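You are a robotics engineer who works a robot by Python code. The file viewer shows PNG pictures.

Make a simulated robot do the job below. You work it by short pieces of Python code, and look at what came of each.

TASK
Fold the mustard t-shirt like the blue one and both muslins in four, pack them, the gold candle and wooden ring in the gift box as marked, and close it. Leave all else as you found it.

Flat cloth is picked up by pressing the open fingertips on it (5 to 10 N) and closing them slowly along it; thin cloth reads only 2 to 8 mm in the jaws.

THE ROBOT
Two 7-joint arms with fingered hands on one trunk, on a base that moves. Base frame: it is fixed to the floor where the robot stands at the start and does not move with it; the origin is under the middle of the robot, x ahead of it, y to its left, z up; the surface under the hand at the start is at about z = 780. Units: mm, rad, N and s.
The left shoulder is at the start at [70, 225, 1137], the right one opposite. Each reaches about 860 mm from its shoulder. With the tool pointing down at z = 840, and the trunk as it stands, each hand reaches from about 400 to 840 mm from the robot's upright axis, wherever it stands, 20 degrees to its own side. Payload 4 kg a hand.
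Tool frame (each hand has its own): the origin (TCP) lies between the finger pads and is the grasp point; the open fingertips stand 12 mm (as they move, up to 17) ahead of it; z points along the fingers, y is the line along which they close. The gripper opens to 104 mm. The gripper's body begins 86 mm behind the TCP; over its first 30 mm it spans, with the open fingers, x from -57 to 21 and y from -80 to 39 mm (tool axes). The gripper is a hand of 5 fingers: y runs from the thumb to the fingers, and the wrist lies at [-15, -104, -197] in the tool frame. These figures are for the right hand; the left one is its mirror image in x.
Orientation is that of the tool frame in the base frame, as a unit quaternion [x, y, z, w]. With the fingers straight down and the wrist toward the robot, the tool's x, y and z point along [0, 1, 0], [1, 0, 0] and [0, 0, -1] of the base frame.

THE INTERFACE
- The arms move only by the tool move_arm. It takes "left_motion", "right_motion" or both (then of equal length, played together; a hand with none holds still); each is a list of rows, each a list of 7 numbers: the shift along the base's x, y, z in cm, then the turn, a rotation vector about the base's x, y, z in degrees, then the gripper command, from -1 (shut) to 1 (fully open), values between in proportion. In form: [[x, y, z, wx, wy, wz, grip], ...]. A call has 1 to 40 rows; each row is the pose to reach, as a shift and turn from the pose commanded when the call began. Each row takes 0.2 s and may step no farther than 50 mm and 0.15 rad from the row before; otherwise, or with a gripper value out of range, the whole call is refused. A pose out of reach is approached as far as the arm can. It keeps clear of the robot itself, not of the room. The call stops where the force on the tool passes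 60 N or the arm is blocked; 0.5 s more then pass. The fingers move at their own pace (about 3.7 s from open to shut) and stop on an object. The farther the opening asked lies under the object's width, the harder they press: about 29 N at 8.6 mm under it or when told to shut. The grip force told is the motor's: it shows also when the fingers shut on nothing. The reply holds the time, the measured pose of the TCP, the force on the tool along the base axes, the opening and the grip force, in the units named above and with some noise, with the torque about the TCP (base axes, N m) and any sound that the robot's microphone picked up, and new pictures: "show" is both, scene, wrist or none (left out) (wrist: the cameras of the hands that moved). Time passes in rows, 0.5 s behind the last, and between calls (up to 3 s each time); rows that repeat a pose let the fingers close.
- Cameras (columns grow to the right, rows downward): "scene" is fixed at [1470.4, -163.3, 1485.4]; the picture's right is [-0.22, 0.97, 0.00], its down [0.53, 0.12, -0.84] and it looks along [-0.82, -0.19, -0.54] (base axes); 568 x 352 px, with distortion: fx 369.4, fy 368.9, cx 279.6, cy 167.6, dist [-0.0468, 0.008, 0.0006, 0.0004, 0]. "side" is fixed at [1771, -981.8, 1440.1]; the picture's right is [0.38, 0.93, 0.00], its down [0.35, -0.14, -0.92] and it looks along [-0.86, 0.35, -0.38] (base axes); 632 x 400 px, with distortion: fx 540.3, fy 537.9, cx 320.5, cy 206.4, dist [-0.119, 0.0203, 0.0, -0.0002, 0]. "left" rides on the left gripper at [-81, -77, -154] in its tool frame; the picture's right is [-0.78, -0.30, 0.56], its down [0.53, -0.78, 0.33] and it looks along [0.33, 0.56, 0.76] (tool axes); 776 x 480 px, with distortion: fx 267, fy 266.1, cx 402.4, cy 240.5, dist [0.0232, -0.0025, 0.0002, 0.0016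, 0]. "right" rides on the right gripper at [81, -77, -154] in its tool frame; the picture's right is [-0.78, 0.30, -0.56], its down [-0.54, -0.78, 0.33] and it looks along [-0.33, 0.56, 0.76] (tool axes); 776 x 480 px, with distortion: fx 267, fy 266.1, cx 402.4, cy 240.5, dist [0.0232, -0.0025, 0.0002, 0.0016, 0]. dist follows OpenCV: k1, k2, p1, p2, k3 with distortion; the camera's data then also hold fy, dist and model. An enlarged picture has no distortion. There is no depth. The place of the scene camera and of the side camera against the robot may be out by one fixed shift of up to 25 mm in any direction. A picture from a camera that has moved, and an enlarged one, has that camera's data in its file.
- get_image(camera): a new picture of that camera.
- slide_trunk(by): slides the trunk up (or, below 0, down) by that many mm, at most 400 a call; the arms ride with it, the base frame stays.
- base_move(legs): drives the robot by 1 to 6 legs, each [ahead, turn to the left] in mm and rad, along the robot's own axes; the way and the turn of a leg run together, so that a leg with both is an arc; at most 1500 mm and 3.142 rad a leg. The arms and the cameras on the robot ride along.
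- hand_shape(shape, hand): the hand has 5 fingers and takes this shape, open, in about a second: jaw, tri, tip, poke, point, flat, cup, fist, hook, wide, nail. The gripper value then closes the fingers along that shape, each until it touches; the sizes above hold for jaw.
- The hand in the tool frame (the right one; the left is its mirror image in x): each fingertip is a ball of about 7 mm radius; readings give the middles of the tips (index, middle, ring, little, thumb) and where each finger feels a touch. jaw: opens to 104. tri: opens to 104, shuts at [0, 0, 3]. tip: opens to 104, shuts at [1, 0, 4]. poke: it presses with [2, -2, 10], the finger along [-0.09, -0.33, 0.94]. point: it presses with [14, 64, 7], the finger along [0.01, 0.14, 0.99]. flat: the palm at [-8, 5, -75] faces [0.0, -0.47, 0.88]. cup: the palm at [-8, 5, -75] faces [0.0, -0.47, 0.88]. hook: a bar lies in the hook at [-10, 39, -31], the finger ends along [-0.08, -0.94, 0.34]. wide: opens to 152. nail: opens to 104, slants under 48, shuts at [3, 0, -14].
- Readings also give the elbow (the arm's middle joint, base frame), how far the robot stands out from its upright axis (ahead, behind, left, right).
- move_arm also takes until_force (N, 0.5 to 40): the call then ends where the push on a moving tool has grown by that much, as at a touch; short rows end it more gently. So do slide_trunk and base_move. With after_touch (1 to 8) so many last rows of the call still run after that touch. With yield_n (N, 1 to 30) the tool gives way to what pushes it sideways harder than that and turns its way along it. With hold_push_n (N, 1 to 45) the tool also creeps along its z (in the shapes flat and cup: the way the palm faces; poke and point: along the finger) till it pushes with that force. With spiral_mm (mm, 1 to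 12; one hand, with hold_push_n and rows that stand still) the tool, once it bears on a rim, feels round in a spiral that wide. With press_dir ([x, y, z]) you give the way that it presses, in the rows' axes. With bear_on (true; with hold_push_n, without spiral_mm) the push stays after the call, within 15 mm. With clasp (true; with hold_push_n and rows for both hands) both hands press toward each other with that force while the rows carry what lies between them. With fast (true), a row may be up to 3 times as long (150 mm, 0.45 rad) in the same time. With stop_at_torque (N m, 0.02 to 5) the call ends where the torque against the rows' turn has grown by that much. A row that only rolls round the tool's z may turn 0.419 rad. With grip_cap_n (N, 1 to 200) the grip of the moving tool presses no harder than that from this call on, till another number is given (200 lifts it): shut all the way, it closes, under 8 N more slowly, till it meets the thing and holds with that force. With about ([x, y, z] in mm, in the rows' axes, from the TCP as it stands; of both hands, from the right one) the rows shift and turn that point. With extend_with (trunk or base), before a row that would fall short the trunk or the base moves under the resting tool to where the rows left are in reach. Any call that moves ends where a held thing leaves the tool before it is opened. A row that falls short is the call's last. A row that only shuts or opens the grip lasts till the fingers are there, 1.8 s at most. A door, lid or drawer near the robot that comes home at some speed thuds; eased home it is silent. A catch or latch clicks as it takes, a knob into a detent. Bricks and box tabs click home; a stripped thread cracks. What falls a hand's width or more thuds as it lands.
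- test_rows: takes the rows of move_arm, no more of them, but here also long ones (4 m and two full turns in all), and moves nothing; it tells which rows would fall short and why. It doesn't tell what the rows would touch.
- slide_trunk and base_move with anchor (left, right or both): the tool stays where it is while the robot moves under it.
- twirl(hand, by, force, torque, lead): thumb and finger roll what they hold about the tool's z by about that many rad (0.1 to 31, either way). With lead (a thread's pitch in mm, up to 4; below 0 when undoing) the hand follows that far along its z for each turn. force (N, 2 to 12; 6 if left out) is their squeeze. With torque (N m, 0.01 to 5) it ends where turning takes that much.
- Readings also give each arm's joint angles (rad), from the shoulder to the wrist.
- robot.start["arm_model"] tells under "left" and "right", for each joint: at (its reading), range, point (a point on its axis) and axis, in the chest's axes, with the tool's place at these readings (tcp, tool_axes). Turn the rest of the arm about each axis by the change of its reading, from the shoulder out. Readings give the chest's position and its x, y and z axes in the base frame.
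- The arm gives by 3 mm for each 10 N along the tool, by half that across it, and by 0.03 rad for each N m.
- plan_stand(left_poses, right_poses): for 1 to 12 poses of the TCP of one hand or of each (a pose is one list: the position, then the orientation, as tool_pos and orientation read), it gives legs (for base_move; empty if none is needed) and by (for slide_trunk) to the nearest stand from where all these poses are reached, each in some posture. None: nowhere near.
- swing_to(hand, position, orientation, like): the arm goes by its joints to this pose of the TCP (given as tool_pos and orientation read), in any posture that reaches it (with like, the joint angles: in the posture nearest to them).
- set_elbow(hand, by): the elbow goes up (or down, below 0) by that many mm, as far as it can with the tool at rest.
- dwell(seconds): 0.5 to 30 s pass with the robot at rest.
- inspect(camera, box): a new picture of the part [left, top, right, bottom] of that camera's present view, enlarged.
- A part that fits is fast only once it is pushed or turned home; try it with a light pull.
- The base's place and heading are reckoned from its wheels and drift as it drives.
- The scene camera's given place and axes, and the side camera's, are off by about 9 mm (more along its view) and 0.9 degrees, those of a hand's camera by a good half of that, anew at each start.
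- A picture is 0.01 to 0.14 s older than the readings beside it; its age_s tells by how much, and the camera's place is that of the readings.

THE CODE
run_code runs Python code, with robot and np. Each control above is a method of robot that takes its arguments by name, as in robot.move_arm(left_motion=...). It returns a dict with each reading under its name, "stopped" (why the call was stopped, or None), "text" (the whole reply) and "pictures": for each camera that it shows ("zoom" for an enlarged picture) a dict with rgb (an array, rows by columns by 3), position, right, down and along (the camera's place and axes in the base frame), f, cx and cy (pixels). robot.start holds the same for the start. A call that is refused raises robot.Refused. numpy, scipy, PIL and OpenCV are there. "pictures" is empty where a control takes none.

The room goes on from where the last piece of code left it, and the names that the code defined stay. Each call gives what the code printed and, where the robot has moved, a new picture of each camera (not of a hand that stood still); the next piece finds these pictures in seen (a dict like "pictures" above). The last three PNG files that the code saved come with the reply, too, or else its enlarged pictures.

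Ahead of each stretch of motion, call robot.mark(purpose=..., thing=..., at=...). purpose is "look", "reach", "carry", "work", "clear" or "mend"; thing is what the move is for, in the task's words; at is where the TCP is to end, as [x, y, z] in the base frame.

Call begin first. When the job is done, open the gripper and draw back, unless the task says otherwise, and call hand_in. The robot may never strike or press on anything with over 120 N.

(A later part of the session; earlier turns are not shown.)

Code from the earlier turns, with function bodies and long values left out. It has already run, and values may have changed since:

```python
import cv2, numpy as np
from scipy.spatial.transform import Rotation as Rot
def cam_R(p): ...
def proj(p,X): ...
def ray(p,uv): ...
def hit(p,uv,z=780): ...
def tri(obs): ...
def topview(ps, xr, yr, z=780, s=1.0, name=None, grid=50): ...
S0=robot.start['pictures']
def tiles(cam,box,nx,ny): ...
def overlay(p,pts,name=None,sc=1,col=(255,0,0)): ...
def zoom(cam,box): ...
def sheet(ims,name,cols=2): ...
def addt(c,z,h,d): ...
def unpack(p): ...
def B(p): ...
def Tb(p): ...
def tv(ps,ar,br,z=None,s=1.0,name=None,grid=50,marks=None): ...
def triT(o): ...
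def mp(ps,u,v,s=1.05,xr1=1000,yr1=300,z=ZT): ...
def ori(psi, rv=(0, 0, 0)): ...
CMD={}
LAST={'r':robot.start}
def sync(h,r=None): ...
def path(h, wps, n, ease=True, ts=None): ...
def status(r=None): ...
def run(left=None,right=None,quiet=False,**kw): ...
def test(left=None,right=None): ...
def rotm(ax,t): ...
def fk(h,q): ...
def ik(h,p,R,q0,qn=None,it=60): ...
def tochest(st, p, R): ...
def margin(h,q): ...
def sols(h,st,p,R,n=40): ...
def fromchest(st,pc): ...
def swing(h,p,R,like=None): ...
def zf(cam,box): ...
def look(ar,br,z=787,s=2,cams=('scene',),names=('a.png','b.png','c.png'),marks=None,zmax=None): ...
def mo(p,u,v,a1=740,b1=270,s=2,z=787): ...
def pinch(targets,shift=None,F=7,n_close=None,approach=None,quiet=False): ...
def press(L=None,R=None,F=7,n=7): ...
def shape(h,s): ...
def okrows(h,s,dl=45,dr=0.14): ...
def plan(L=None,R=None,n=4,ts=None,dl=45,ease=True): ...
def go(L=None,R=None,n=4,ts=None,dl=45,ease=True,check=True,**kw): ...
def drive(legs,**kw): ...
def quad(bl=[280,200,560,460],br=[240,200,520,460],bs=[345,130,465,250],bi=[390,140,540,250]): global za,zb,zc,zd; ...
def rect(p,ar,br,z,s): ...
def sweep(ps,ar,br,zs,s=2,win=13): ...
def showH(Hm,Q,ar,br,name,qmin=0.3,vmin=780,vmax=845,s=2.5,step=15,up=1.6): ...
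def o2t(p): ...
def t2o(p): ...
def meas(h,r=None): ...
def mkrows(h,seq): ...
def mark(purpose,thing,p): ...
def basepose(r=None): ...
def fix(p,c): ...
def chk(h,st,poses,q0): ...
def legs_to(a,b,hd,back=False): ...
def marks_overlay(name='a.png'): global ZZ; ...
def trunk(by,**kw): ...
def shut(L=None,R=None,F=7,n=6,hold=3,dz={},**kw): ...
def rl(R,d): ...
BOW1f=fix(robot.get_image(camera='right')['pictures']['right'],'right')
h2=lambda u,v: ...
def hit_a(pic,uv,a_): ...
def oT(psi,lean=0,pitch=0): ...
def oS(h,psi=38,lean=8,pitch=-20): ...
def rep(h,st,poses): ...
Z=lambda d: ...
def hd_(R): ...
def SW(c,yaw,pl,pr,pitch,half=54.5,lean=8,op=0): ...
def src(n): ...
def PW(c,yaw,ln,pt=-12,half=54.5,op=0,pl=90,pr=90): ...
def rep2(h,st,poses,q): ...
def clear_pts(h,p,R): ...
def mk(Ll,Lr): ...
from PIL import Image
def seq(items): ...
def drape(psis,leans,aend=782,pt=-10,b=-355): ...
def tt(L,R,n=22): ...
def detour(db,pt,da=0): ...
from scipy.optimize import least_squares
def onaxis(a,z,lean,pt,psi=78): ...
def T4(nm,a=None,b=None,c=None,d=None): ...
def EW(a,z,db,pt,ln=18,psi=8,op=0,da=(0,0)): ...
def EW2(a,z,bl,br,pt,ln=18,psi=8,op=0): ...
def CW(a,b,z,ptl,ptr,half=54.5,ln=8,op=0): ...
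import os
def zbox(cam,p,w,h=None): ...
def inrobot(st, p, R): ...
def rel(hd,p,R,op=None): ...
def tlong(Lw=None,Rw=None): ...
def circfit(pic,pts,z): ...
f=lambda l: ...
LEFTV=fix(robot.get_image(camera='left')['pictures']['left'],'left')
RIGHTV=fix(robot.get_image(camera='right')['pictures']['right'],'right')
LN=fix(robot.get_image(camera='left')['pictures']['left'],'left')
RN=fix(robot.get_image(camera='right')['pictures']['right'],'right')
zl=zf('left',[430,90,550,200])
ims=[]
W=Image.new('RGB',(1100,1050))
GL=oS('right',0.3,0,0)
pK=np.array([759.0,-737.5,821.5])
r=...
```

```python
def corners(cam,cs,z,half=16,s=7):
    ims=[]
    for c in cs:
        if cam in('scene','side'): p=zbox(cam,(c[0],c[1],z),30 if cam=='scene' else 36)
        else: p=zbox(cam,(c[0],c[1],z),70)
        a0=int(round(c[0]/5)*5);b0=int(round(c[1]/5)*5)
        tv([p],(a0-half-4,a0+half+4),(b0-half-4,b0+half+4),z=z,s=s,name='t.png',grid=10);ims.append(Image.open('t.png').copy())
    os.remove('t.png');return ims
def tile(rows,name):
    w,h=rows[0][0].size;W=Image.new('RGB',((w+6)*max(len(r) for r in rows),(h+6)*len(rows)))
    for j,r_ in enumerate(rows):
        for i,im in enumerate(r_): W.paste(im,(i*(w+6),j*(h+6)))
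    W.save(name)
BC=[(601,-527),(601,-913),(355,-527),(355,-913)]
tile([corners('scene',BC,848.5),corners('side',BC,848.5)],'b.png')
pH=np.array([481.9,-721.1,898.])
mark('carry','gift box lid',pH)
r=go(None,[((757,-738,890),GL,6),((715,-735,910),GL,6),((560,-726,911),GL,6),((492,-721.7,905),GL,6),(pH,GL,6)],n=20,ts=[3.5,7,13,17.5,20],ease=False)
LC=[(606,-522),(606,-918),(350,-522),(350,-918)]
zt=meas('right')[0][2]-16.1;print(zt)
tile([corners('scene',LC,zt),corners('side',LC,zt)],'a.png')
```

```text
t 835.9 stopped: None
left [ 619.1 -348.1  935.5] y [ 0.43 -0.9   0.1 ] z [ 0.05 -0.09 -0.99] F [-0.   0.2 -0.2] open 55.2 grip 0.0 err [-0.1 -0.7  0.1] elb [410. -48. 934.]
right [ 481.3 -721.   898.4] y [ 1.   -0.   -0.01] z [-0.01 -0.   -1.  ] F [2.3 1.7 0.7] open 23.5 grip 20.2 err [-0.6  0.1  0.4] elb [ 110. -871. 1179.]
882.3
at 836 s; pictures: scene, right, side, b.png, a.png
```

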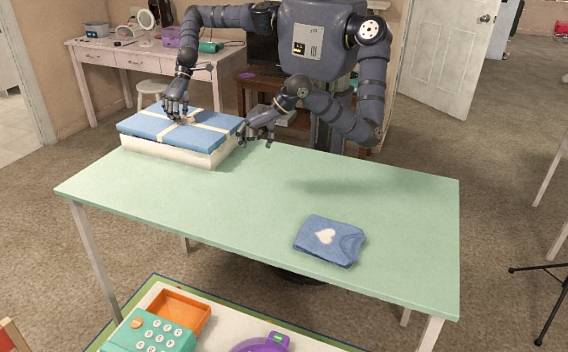

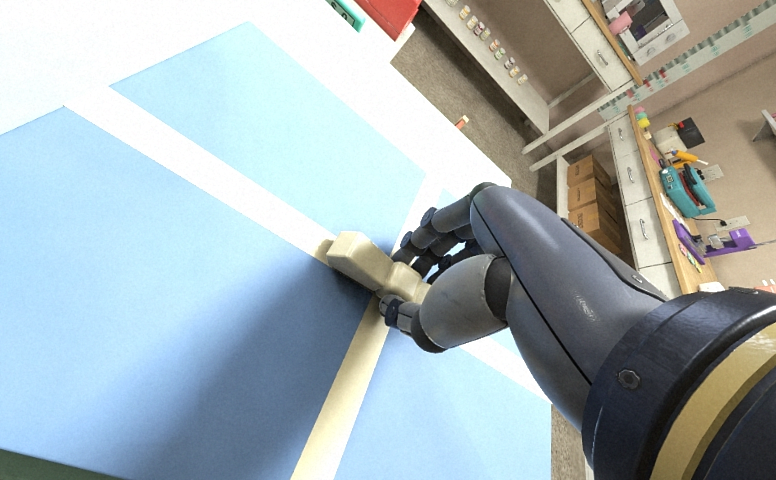

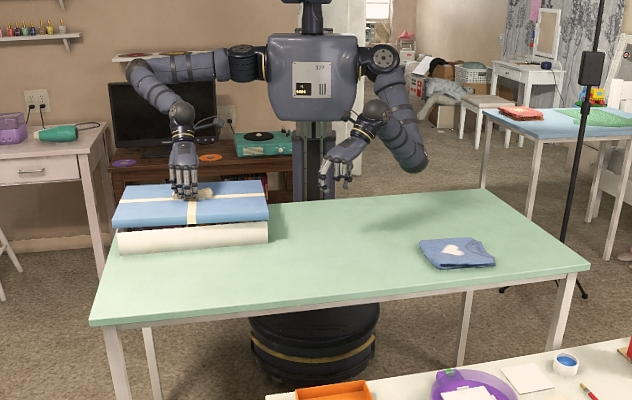

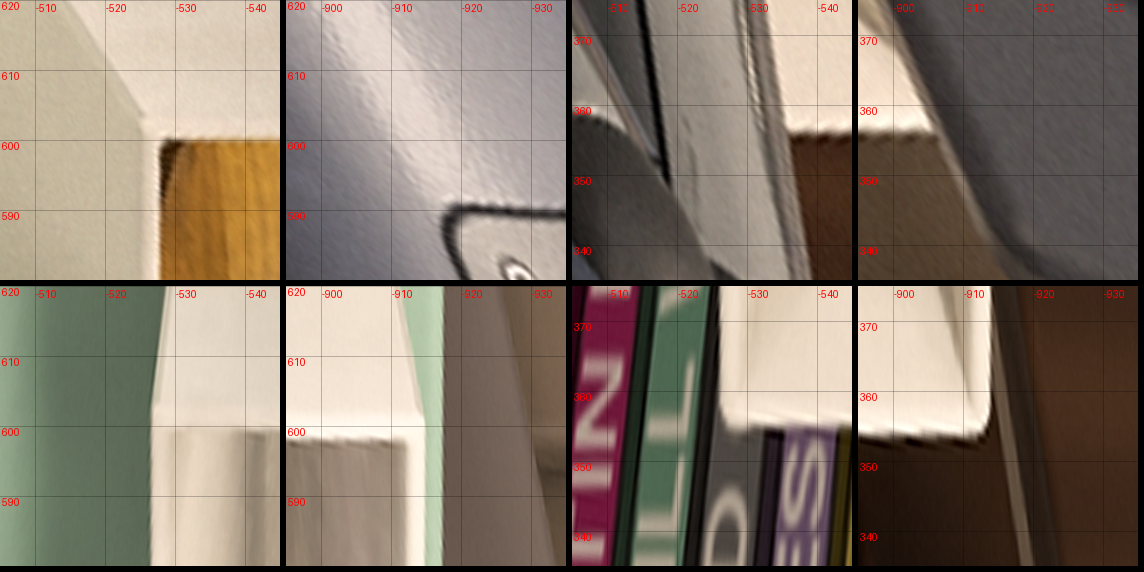

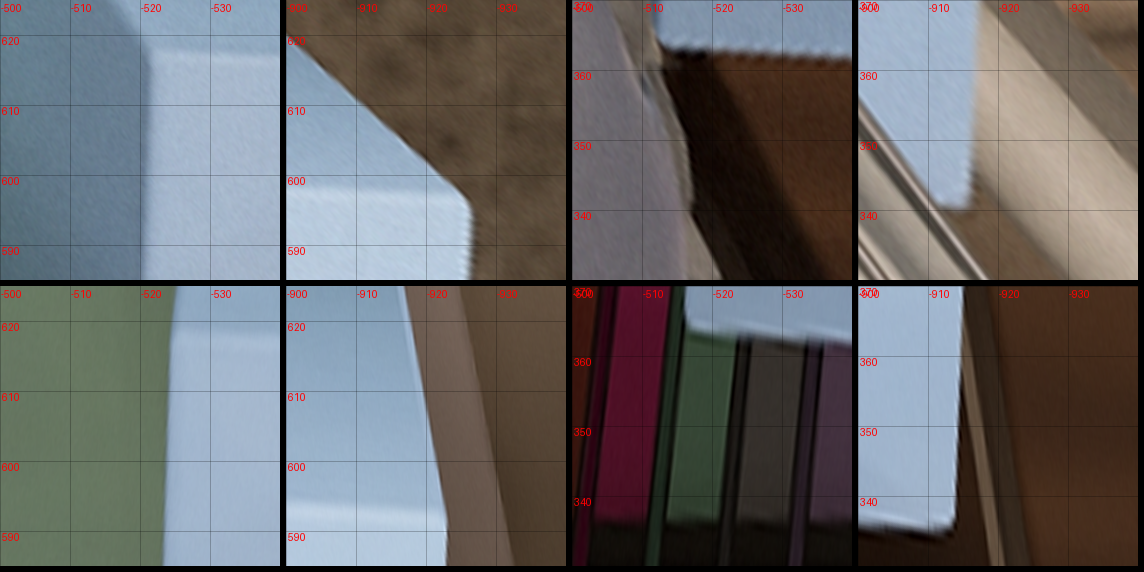

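```python
CC={c:Tb(fix(S0[c],c)['position']) for c in('scene','side')}
def fitrect(obs,z0,la,lb,x0,level=False):
    # obs: (cam,sa,sb,a,b); a or b may be None
    def f(x):
        R_=Rot.from_rotvec(np.radians([0,0,x[5]] if level else x[3:6]));res=[]
        for cam,sa,sb,a_,b_ in obs:
            P=x[:3]+R_.apply([sa*la/2,sb*lb/2,0]);C=CC[cam];g=C+(P-C)*(z0-C[2])/(P[2]-C[2])
            if a_ is not None: res.append((g[0]-a_)*(0.6 if cam=='scene' else 0.45))
            if b_ is not None: res.append(g[1]-b_)
        return np.r_[res,1e-3*x[3:5]]
    s=least_squares(f,np.array(x0,float));return np.round(s.x,2),np.round(s.fun,1)
lid=[('scene',1,1,617.5,-521.5),('scene',1,-1,597,-926.5),('scene',-1,1,363,-512),('scene',-1,-1,340,-916),('side',1,1,618.5,-524.5),('side',1,-1,592,-923),('side',-1,1,363.5,-516),('side',-1,-1,335,-913.5)]
box=[('scene',1,1,602.5,-525),('scene',-1,1,356,None),('scene',-1,-1,355.5,-912.5),('side',1,1,602,-526.5),('side',1,-1,601,-914.5),('side',-1,1,354.5,-526),('side',-1,-1,353.5,-914)]
print(fitrect(lid,882.3,256,397.5,[480,-720,882,0,0,0]))
print(fitrect(box,848.5,247,387.5,[480,-720,848,0,0,0]))
print(fitrect(box,848.5,247,387.5,[480,-720,848,0,0,0],True))
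print(LAST['r']['right_fingertips'],LAST['r']['right_touch'],np.round(LAST['r']['right_joint angles'],2))
za=zf('left',[440,20,776,230]);zc=zf('scene',[110,95,255,185]);zd=zf('side',[100,165,290,270])
sheet([Image.fromarray(z['rgb']) for z in(za,zc,zd)],'a.png')
```

```text
(array([ 4.7922e+02, -7.1802e+02,  8.8260e+02, -7.3000e-01, -8.0000e-02,
       -2.0100e+00]), array([-0.2, -0.3, -0.8,  0.3, -0.1, -0.5, -0.5, -0.5,  0.2,  0. ,  0.4,
        0.5,  0.8,  0.4,  0.8,  0.2, -0. , -0. ]))
(array([ 4.7733e+02, -7.1996e+02,  8.4794e+02, -5.0000e-02, -1.0000e-02,
       -6.0000e-02]), array([-0.3, -0.7, -0.4, -0.7, -0.4,  0.3, -0. ,  0.2,  0.8,  0.7, -0.3,
        0.5,  0.6, -0. , -0. ]))
(array([ 4.7750e+02, -7.1999e+02,  8.4800e+02,  0.0000e+00,  0.0000e+00,
       -9.0000e-02]), array([-0.3, -1. , -0.5, -0.5, -0.3,  0.2, -0.1,  0.4,  0.8,  0.5, -0.2,
        0.7,  0.7,  0. ,  0. ]))
[[6.0, 19.2, 4.0], [-9.9, 20.5, 2.9], [-27.5, 17.7, 1.3], [-42.7, 18.1, -12.1], [0.6, -15.6, 1.8]] [[6.0, 15.2, 4.5], [-10.6, 14.7, 2.9], [-26.8, 12.2, 1.0], None, [1.2, -11.0, 2.0]] [ 1.26  1.43 -1.6   2.15  0.9  -0.79  0.76]
at 836 s; pictures: a.png
```

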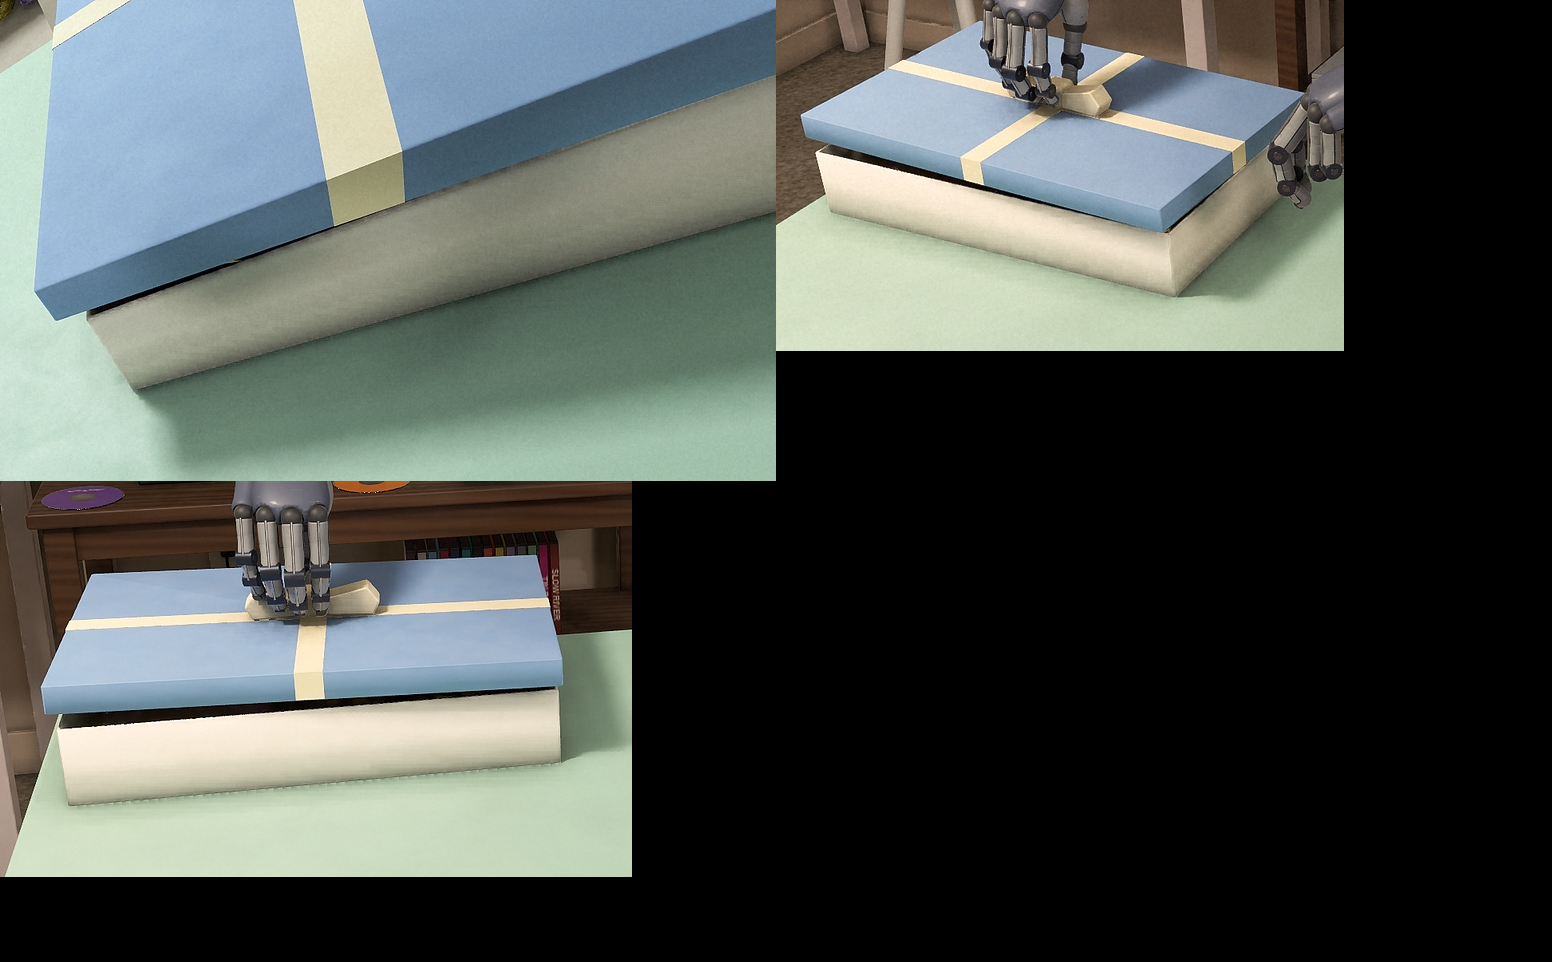

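```python
GL2=Rot.from_rotvec(np.radians([0.7,0.05,1.95]))*GL
pH2=pH+[-1.8,-2.1,-5.5]
mark('carry','gift box lid',pH2)
r=go(None,[(pH2,GL2,6)],n=4)
zt=meas('right')[0][2]-15.8;print(zt,r['right_fingertips'])
tile([corners('scene',LC,zt),corners('side',LC,zt)],'a.png')
```

```text
t 837.0 stopped: None
left [ 619.1 -348.1  935.5] y [ 0.43 -0.9   0.1 ] z [ 0.05 -0.09 -0.99] F [-0.1  0.3 -0.3] open 55.2 grip 0.2 err [-0.1 -0.7  0.1] elb [410. -48. 934.]
right [ 479.6 -723.8  892. ] y [ 1.    0.03 -0.01] z [-0.01  0.01 -1.  ] F [2.5 0.7 0.2] open 23.5 grip 19.8 err [-0.5 -0.6 -0.5] elb [ 108. -870. 1179.]
876.2 [[6.0, 19.2, 4.0], [-9.9, 20.5, 2.9], [-27.5, 17.7, 1.3], [-42.7, 18.1, -12.1], [0.6, -15.6, 1.8]]
at 837 s; pictures: scene, right, side, a.png
```

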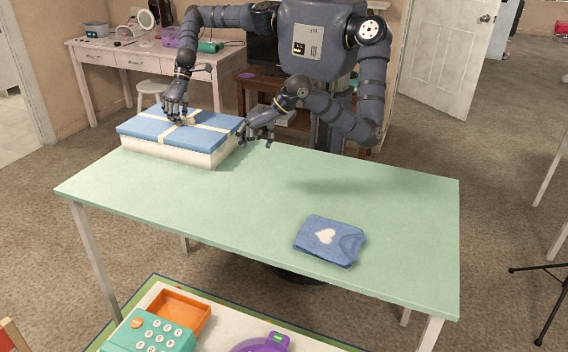

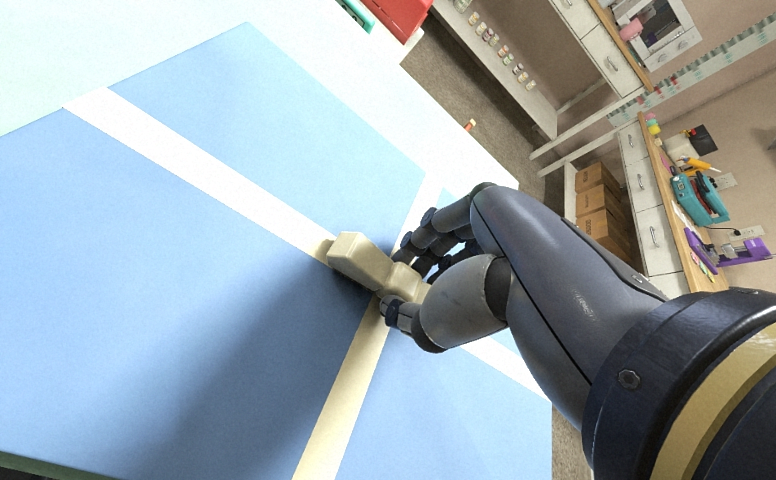

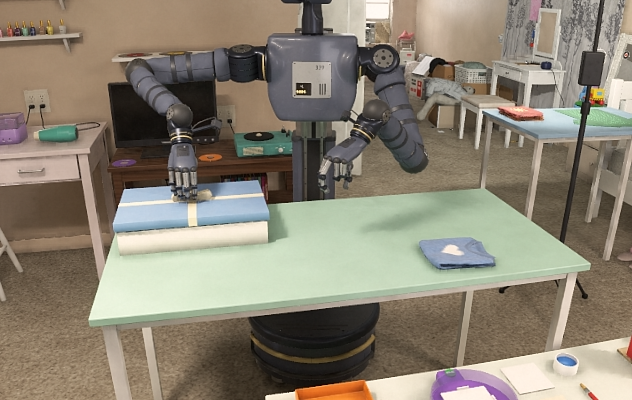

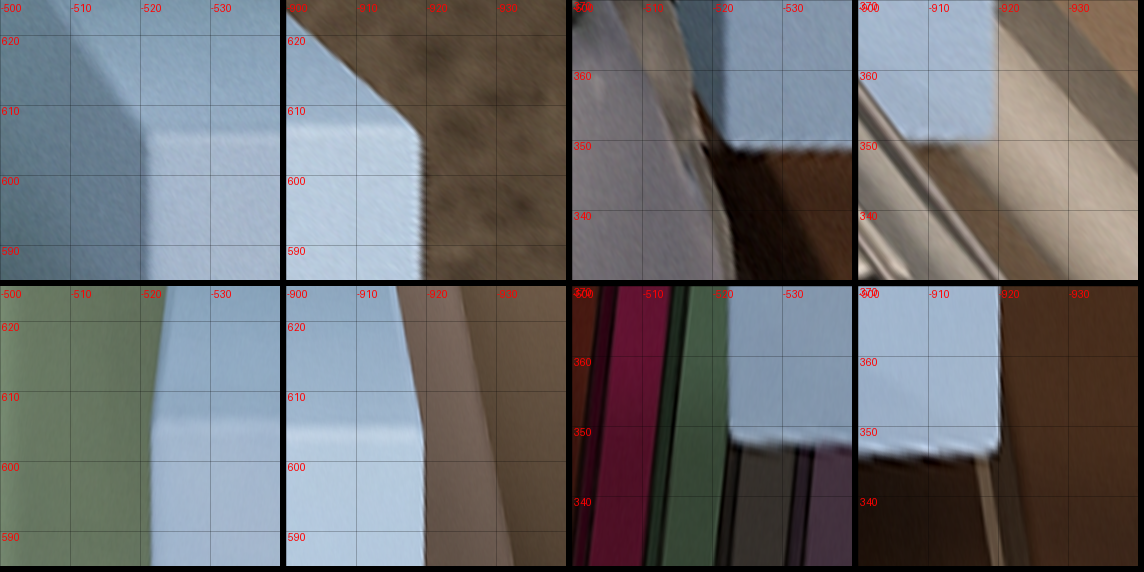

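```python
pS=pH2+[0,0.3,-29]
mark('work','gift box lid',pS)
r=go(None,[(pS,GL2,6)],n=12,ease=False,until_force=6)
print([l for l in r['text'].split('\n') if 'sound' in l.lower() or 'heard' in l.lower()])
zt=meas('right')[0][2]-15.8;print(zt)
tile([corners('scene',LC,zt),corners('side',LC,zt)],'b.png')
za=zf('left',[440,20,776,230]);zc=zf('scene',[110,95,255,185]);zd=zf('side',[100,165,290,270])
sheet([Image.fromarray(z['rgb']) for z in(za,zc,zd)],'a.png')
```

```text
t 840.2 stopped: stopped in row 12 (right hand): the force on the tool changed by as much as was asked; the commanded pose now lies on the row's line, as far along as the tool got
left [ 618.9 -347.9  935.5] y [ 0.43 -0.9   0.1 ] z [ 0.05 -0.09 -0.99] F [0.1 0.4 0. ] open 55.2 grip 0.1 err [-0.3 -0.5  0.1] elb [410. -48. 934.]
right [ 480.2 -722.9  867.3] y [ 1.    0.03 -0.01] z [-0.01  0.01 -1.  ] F [1.1 1.3 2.6] open 23.7 grip 19.3 err [ 0.1 -0.   3.8] elb [ 116. -870. 1172.]
[]
851.5
at 840 s; pictures: scene, right, side, b.png, a.png
```

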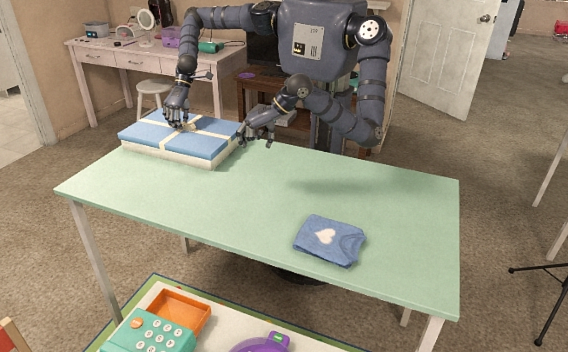

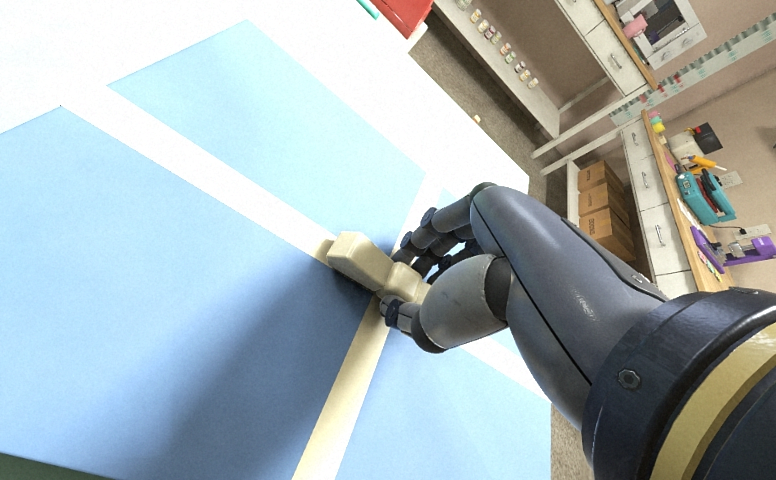

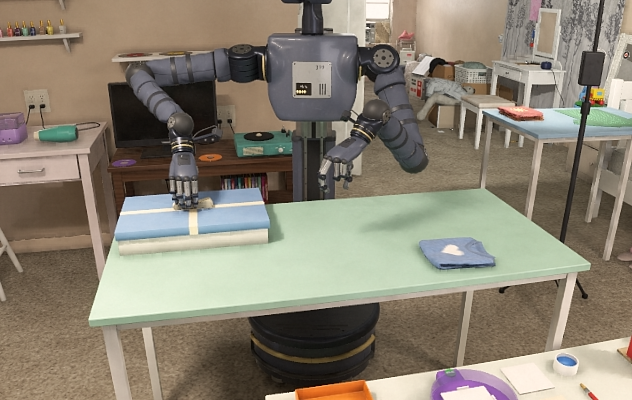

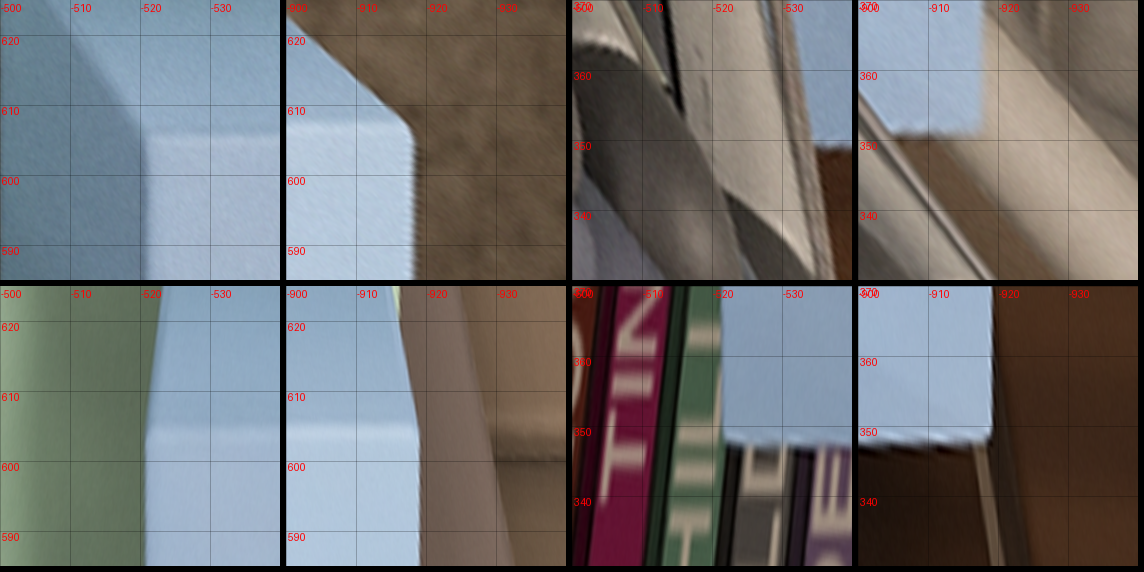

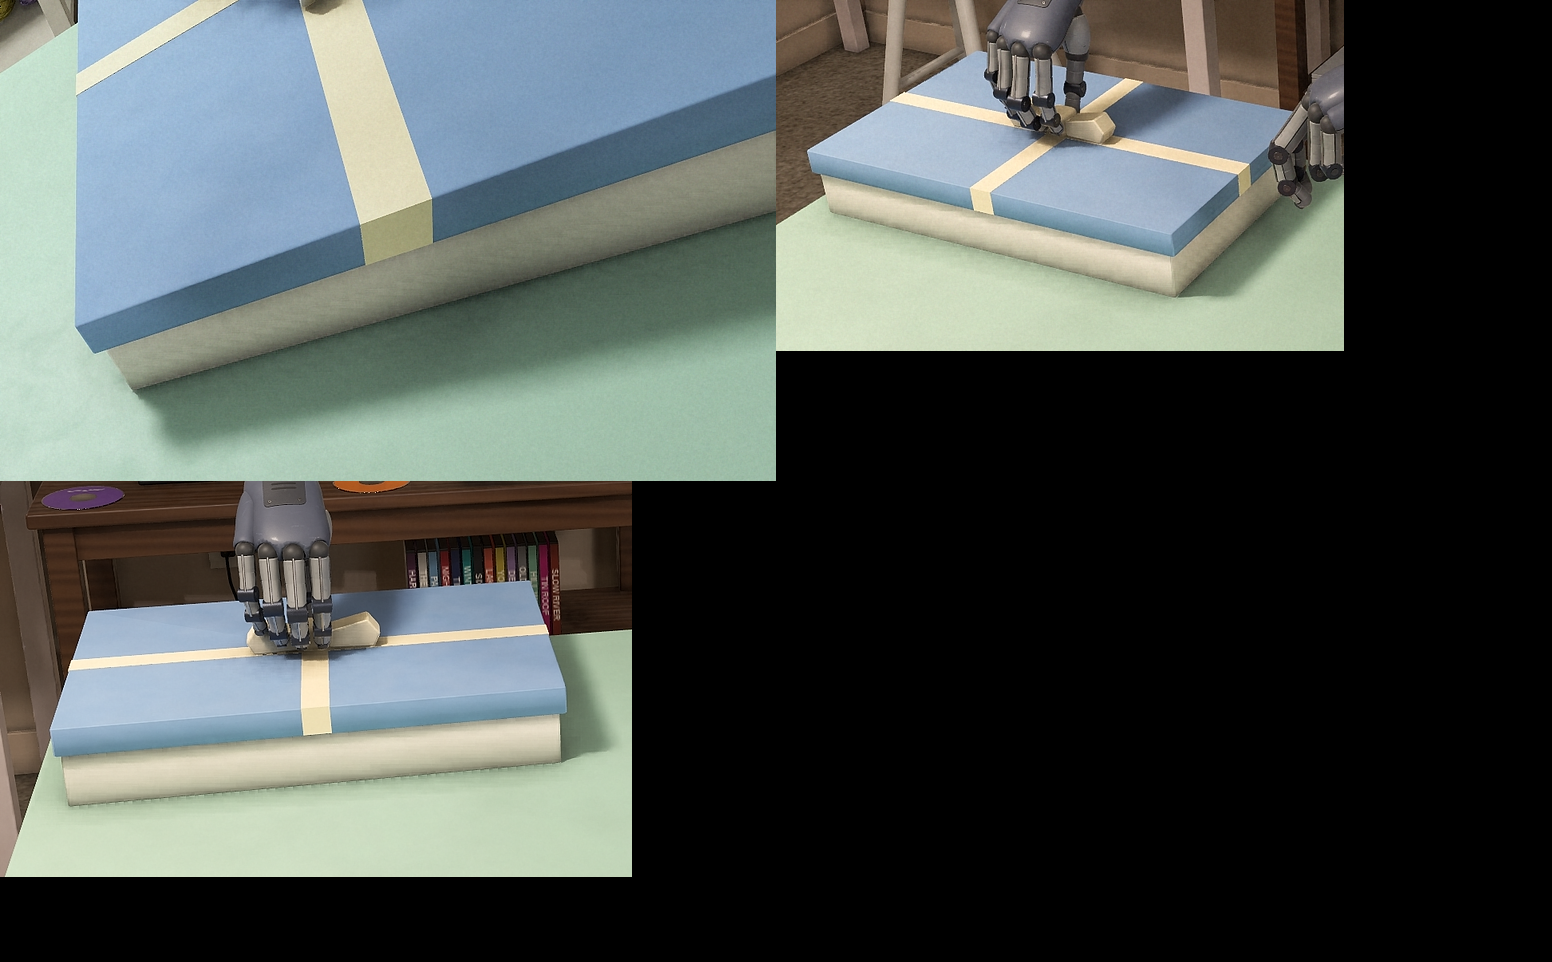

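```python
sync('right');CMD['right'][2]=22;sync('left');CMD['left'][2]=56
p=CMD['right'][0]
aR=[(p+[0,0,1],GL2,42),(p+[0,0,35],GL2,56),((490,-700,960),oS('right',8,2,-8),80),((505,-660,1010),oS('right',16,4,-14),104)]
pl=CMD['left'][0];RL=CMD['left'][1]
aL=[(pl+[0,4,4],RL,66),(pl+[-6,24,18],RL,78),((590,-260,985),oS('left',58,0,-10),92),((575,-215,1010),oS('left',54,0,-14),104)]
a=plan(aL,aR,n=16,ts=[4,7.5,12,16],ease=False);t=test(**a)
if 'every row is in reach' in t['text']:
    mark('clear','gift box lid',(505,-660,1010))
    r=run(**a)
    tile([corners('scene',LC,851),corners('side',LC,851)],'b.png')
    zc=zf('scene',[110,100,255,190]);zd=zf('side',[100,170,290,270]);ze=zf('scene',[270,190,400,280])
    sheet([Image.fromarray(z['rgb']) for z in(zc,zd,ze)],'a.png')
    _=look((660,890),(-190,70),z=798,s=3,cams=('scene',),names=('c.png',))
```

```text
every row is in reach
left fingertips at the last pose, as now bent (base frame): [[538.0, -344.0, 1014.0], [555.0, -336.0, 1014.0], [544.0, -279.0, 1062.0], [553.0, -271.0, 1068.0], [516.0, -278.0, 998.0]]
right fingertips at the last pose, as now bent (base frame): [[406.0, -727.0, 1011.0], [409.0, -743.0, 1011.0], [408.0, -760.0, 1012.0], [408.0, -777.0, 1022.0], [372.0, -736.0, 1004.0]]
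t 843.8 stopped: None
left [ 575.1 -215.  1010. ] y [ 0.57 -0.79  0.24] z [ 0.14 -0.2  -0.97] F [-0.1  0.5 -0.4] open 103.7 grip 0.1 err [ 0.1 -0.   0. ] elb [353.  16. 922.]
right [ 504.9 -659.2 1009.9] y [0.93 0.27 0.25] z [ 0.22  0.14 -0.97] F [1.3 1.3 0.8] open 103.4 grip 0.1 err [-0.1  0.8 -0.1] elb [  93. -870. 1193.]
at 844 s; pictures: scene, right, left, side, b.png, a.png, c.png
```

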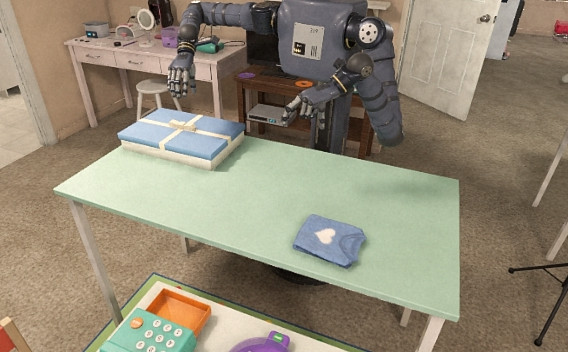

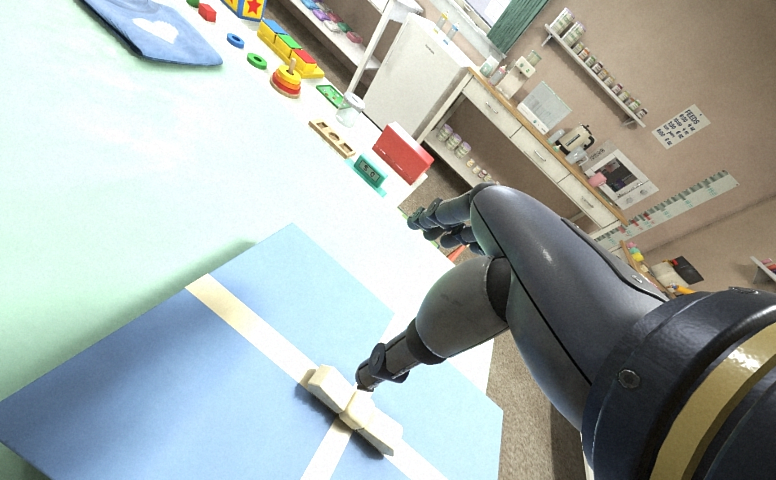

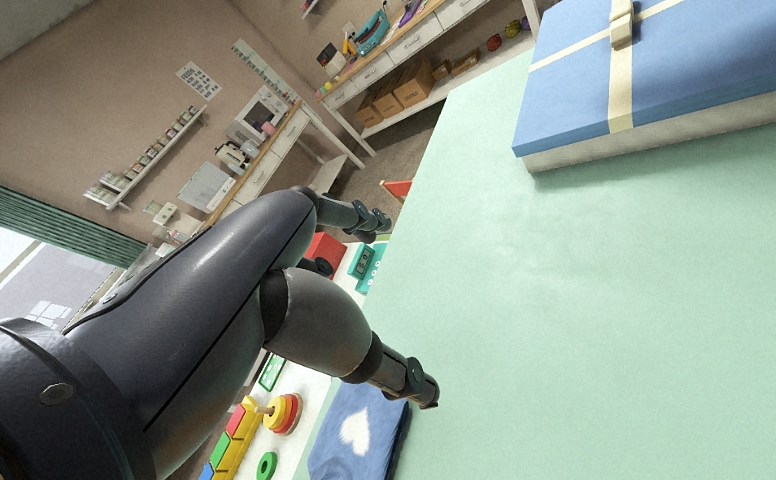

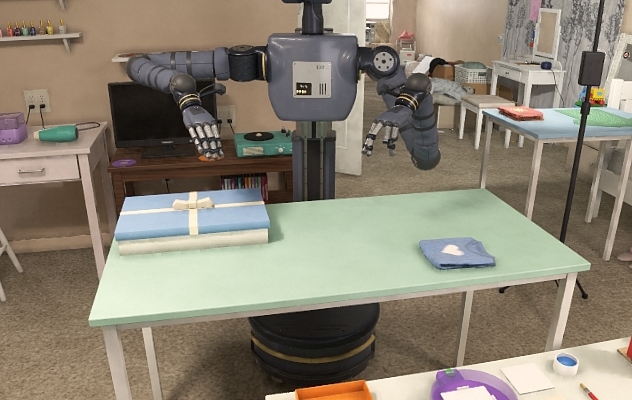

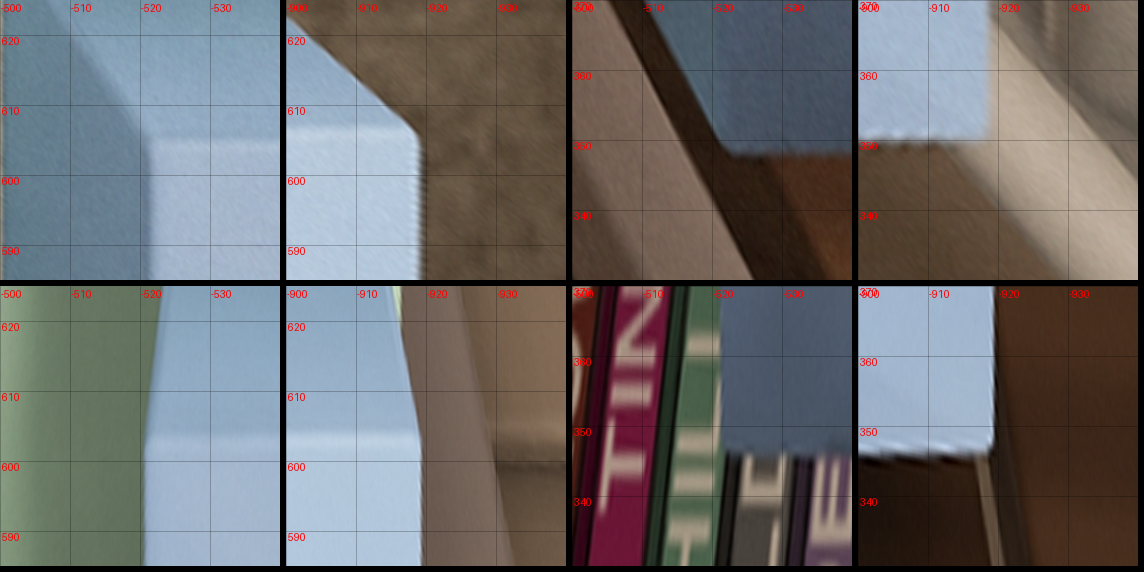

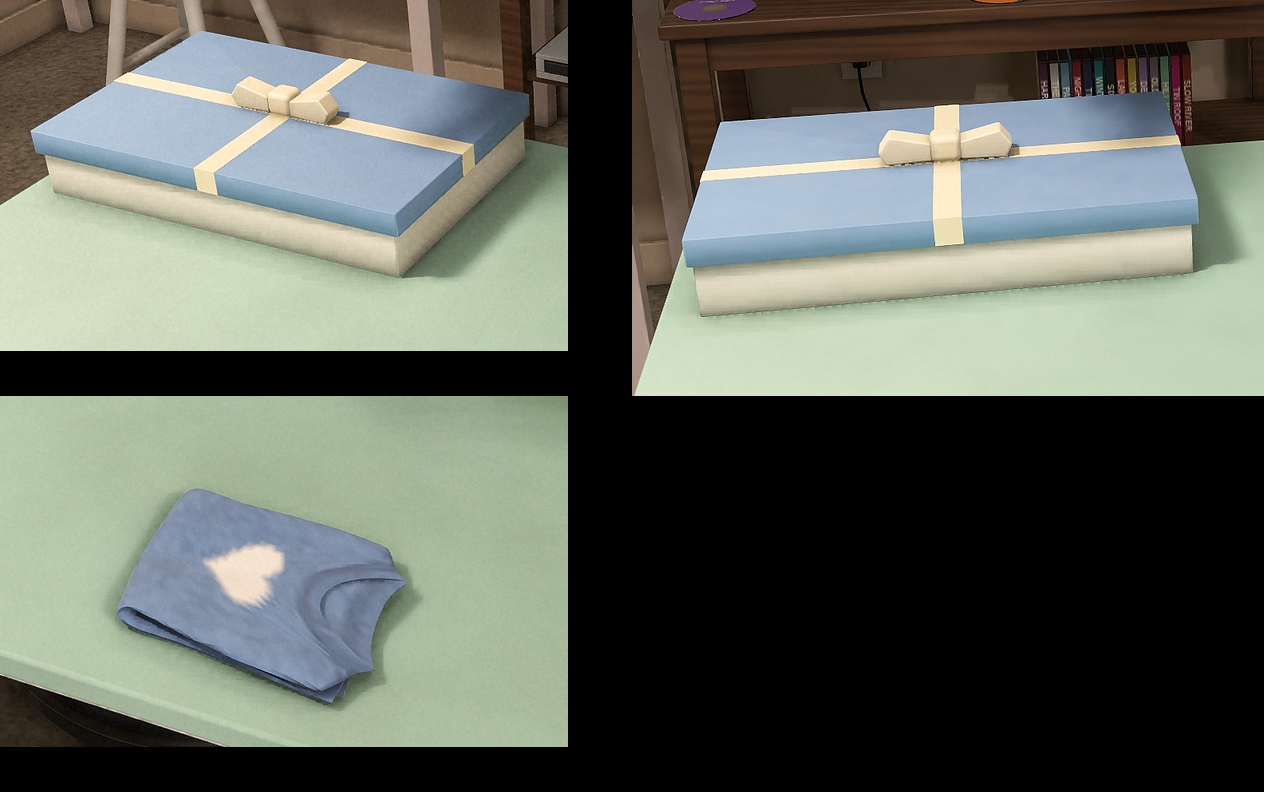

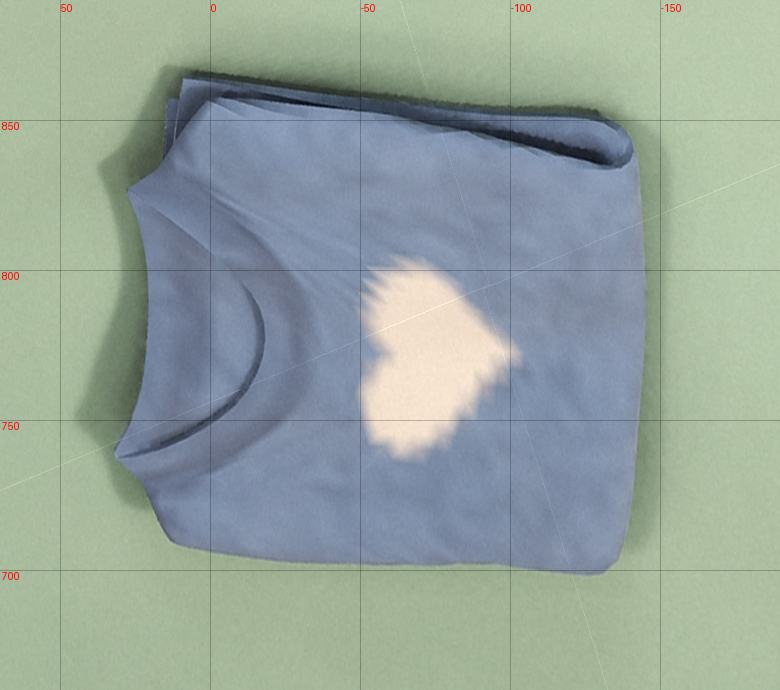

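Request:
hand_in()

```text
Handed in.
```

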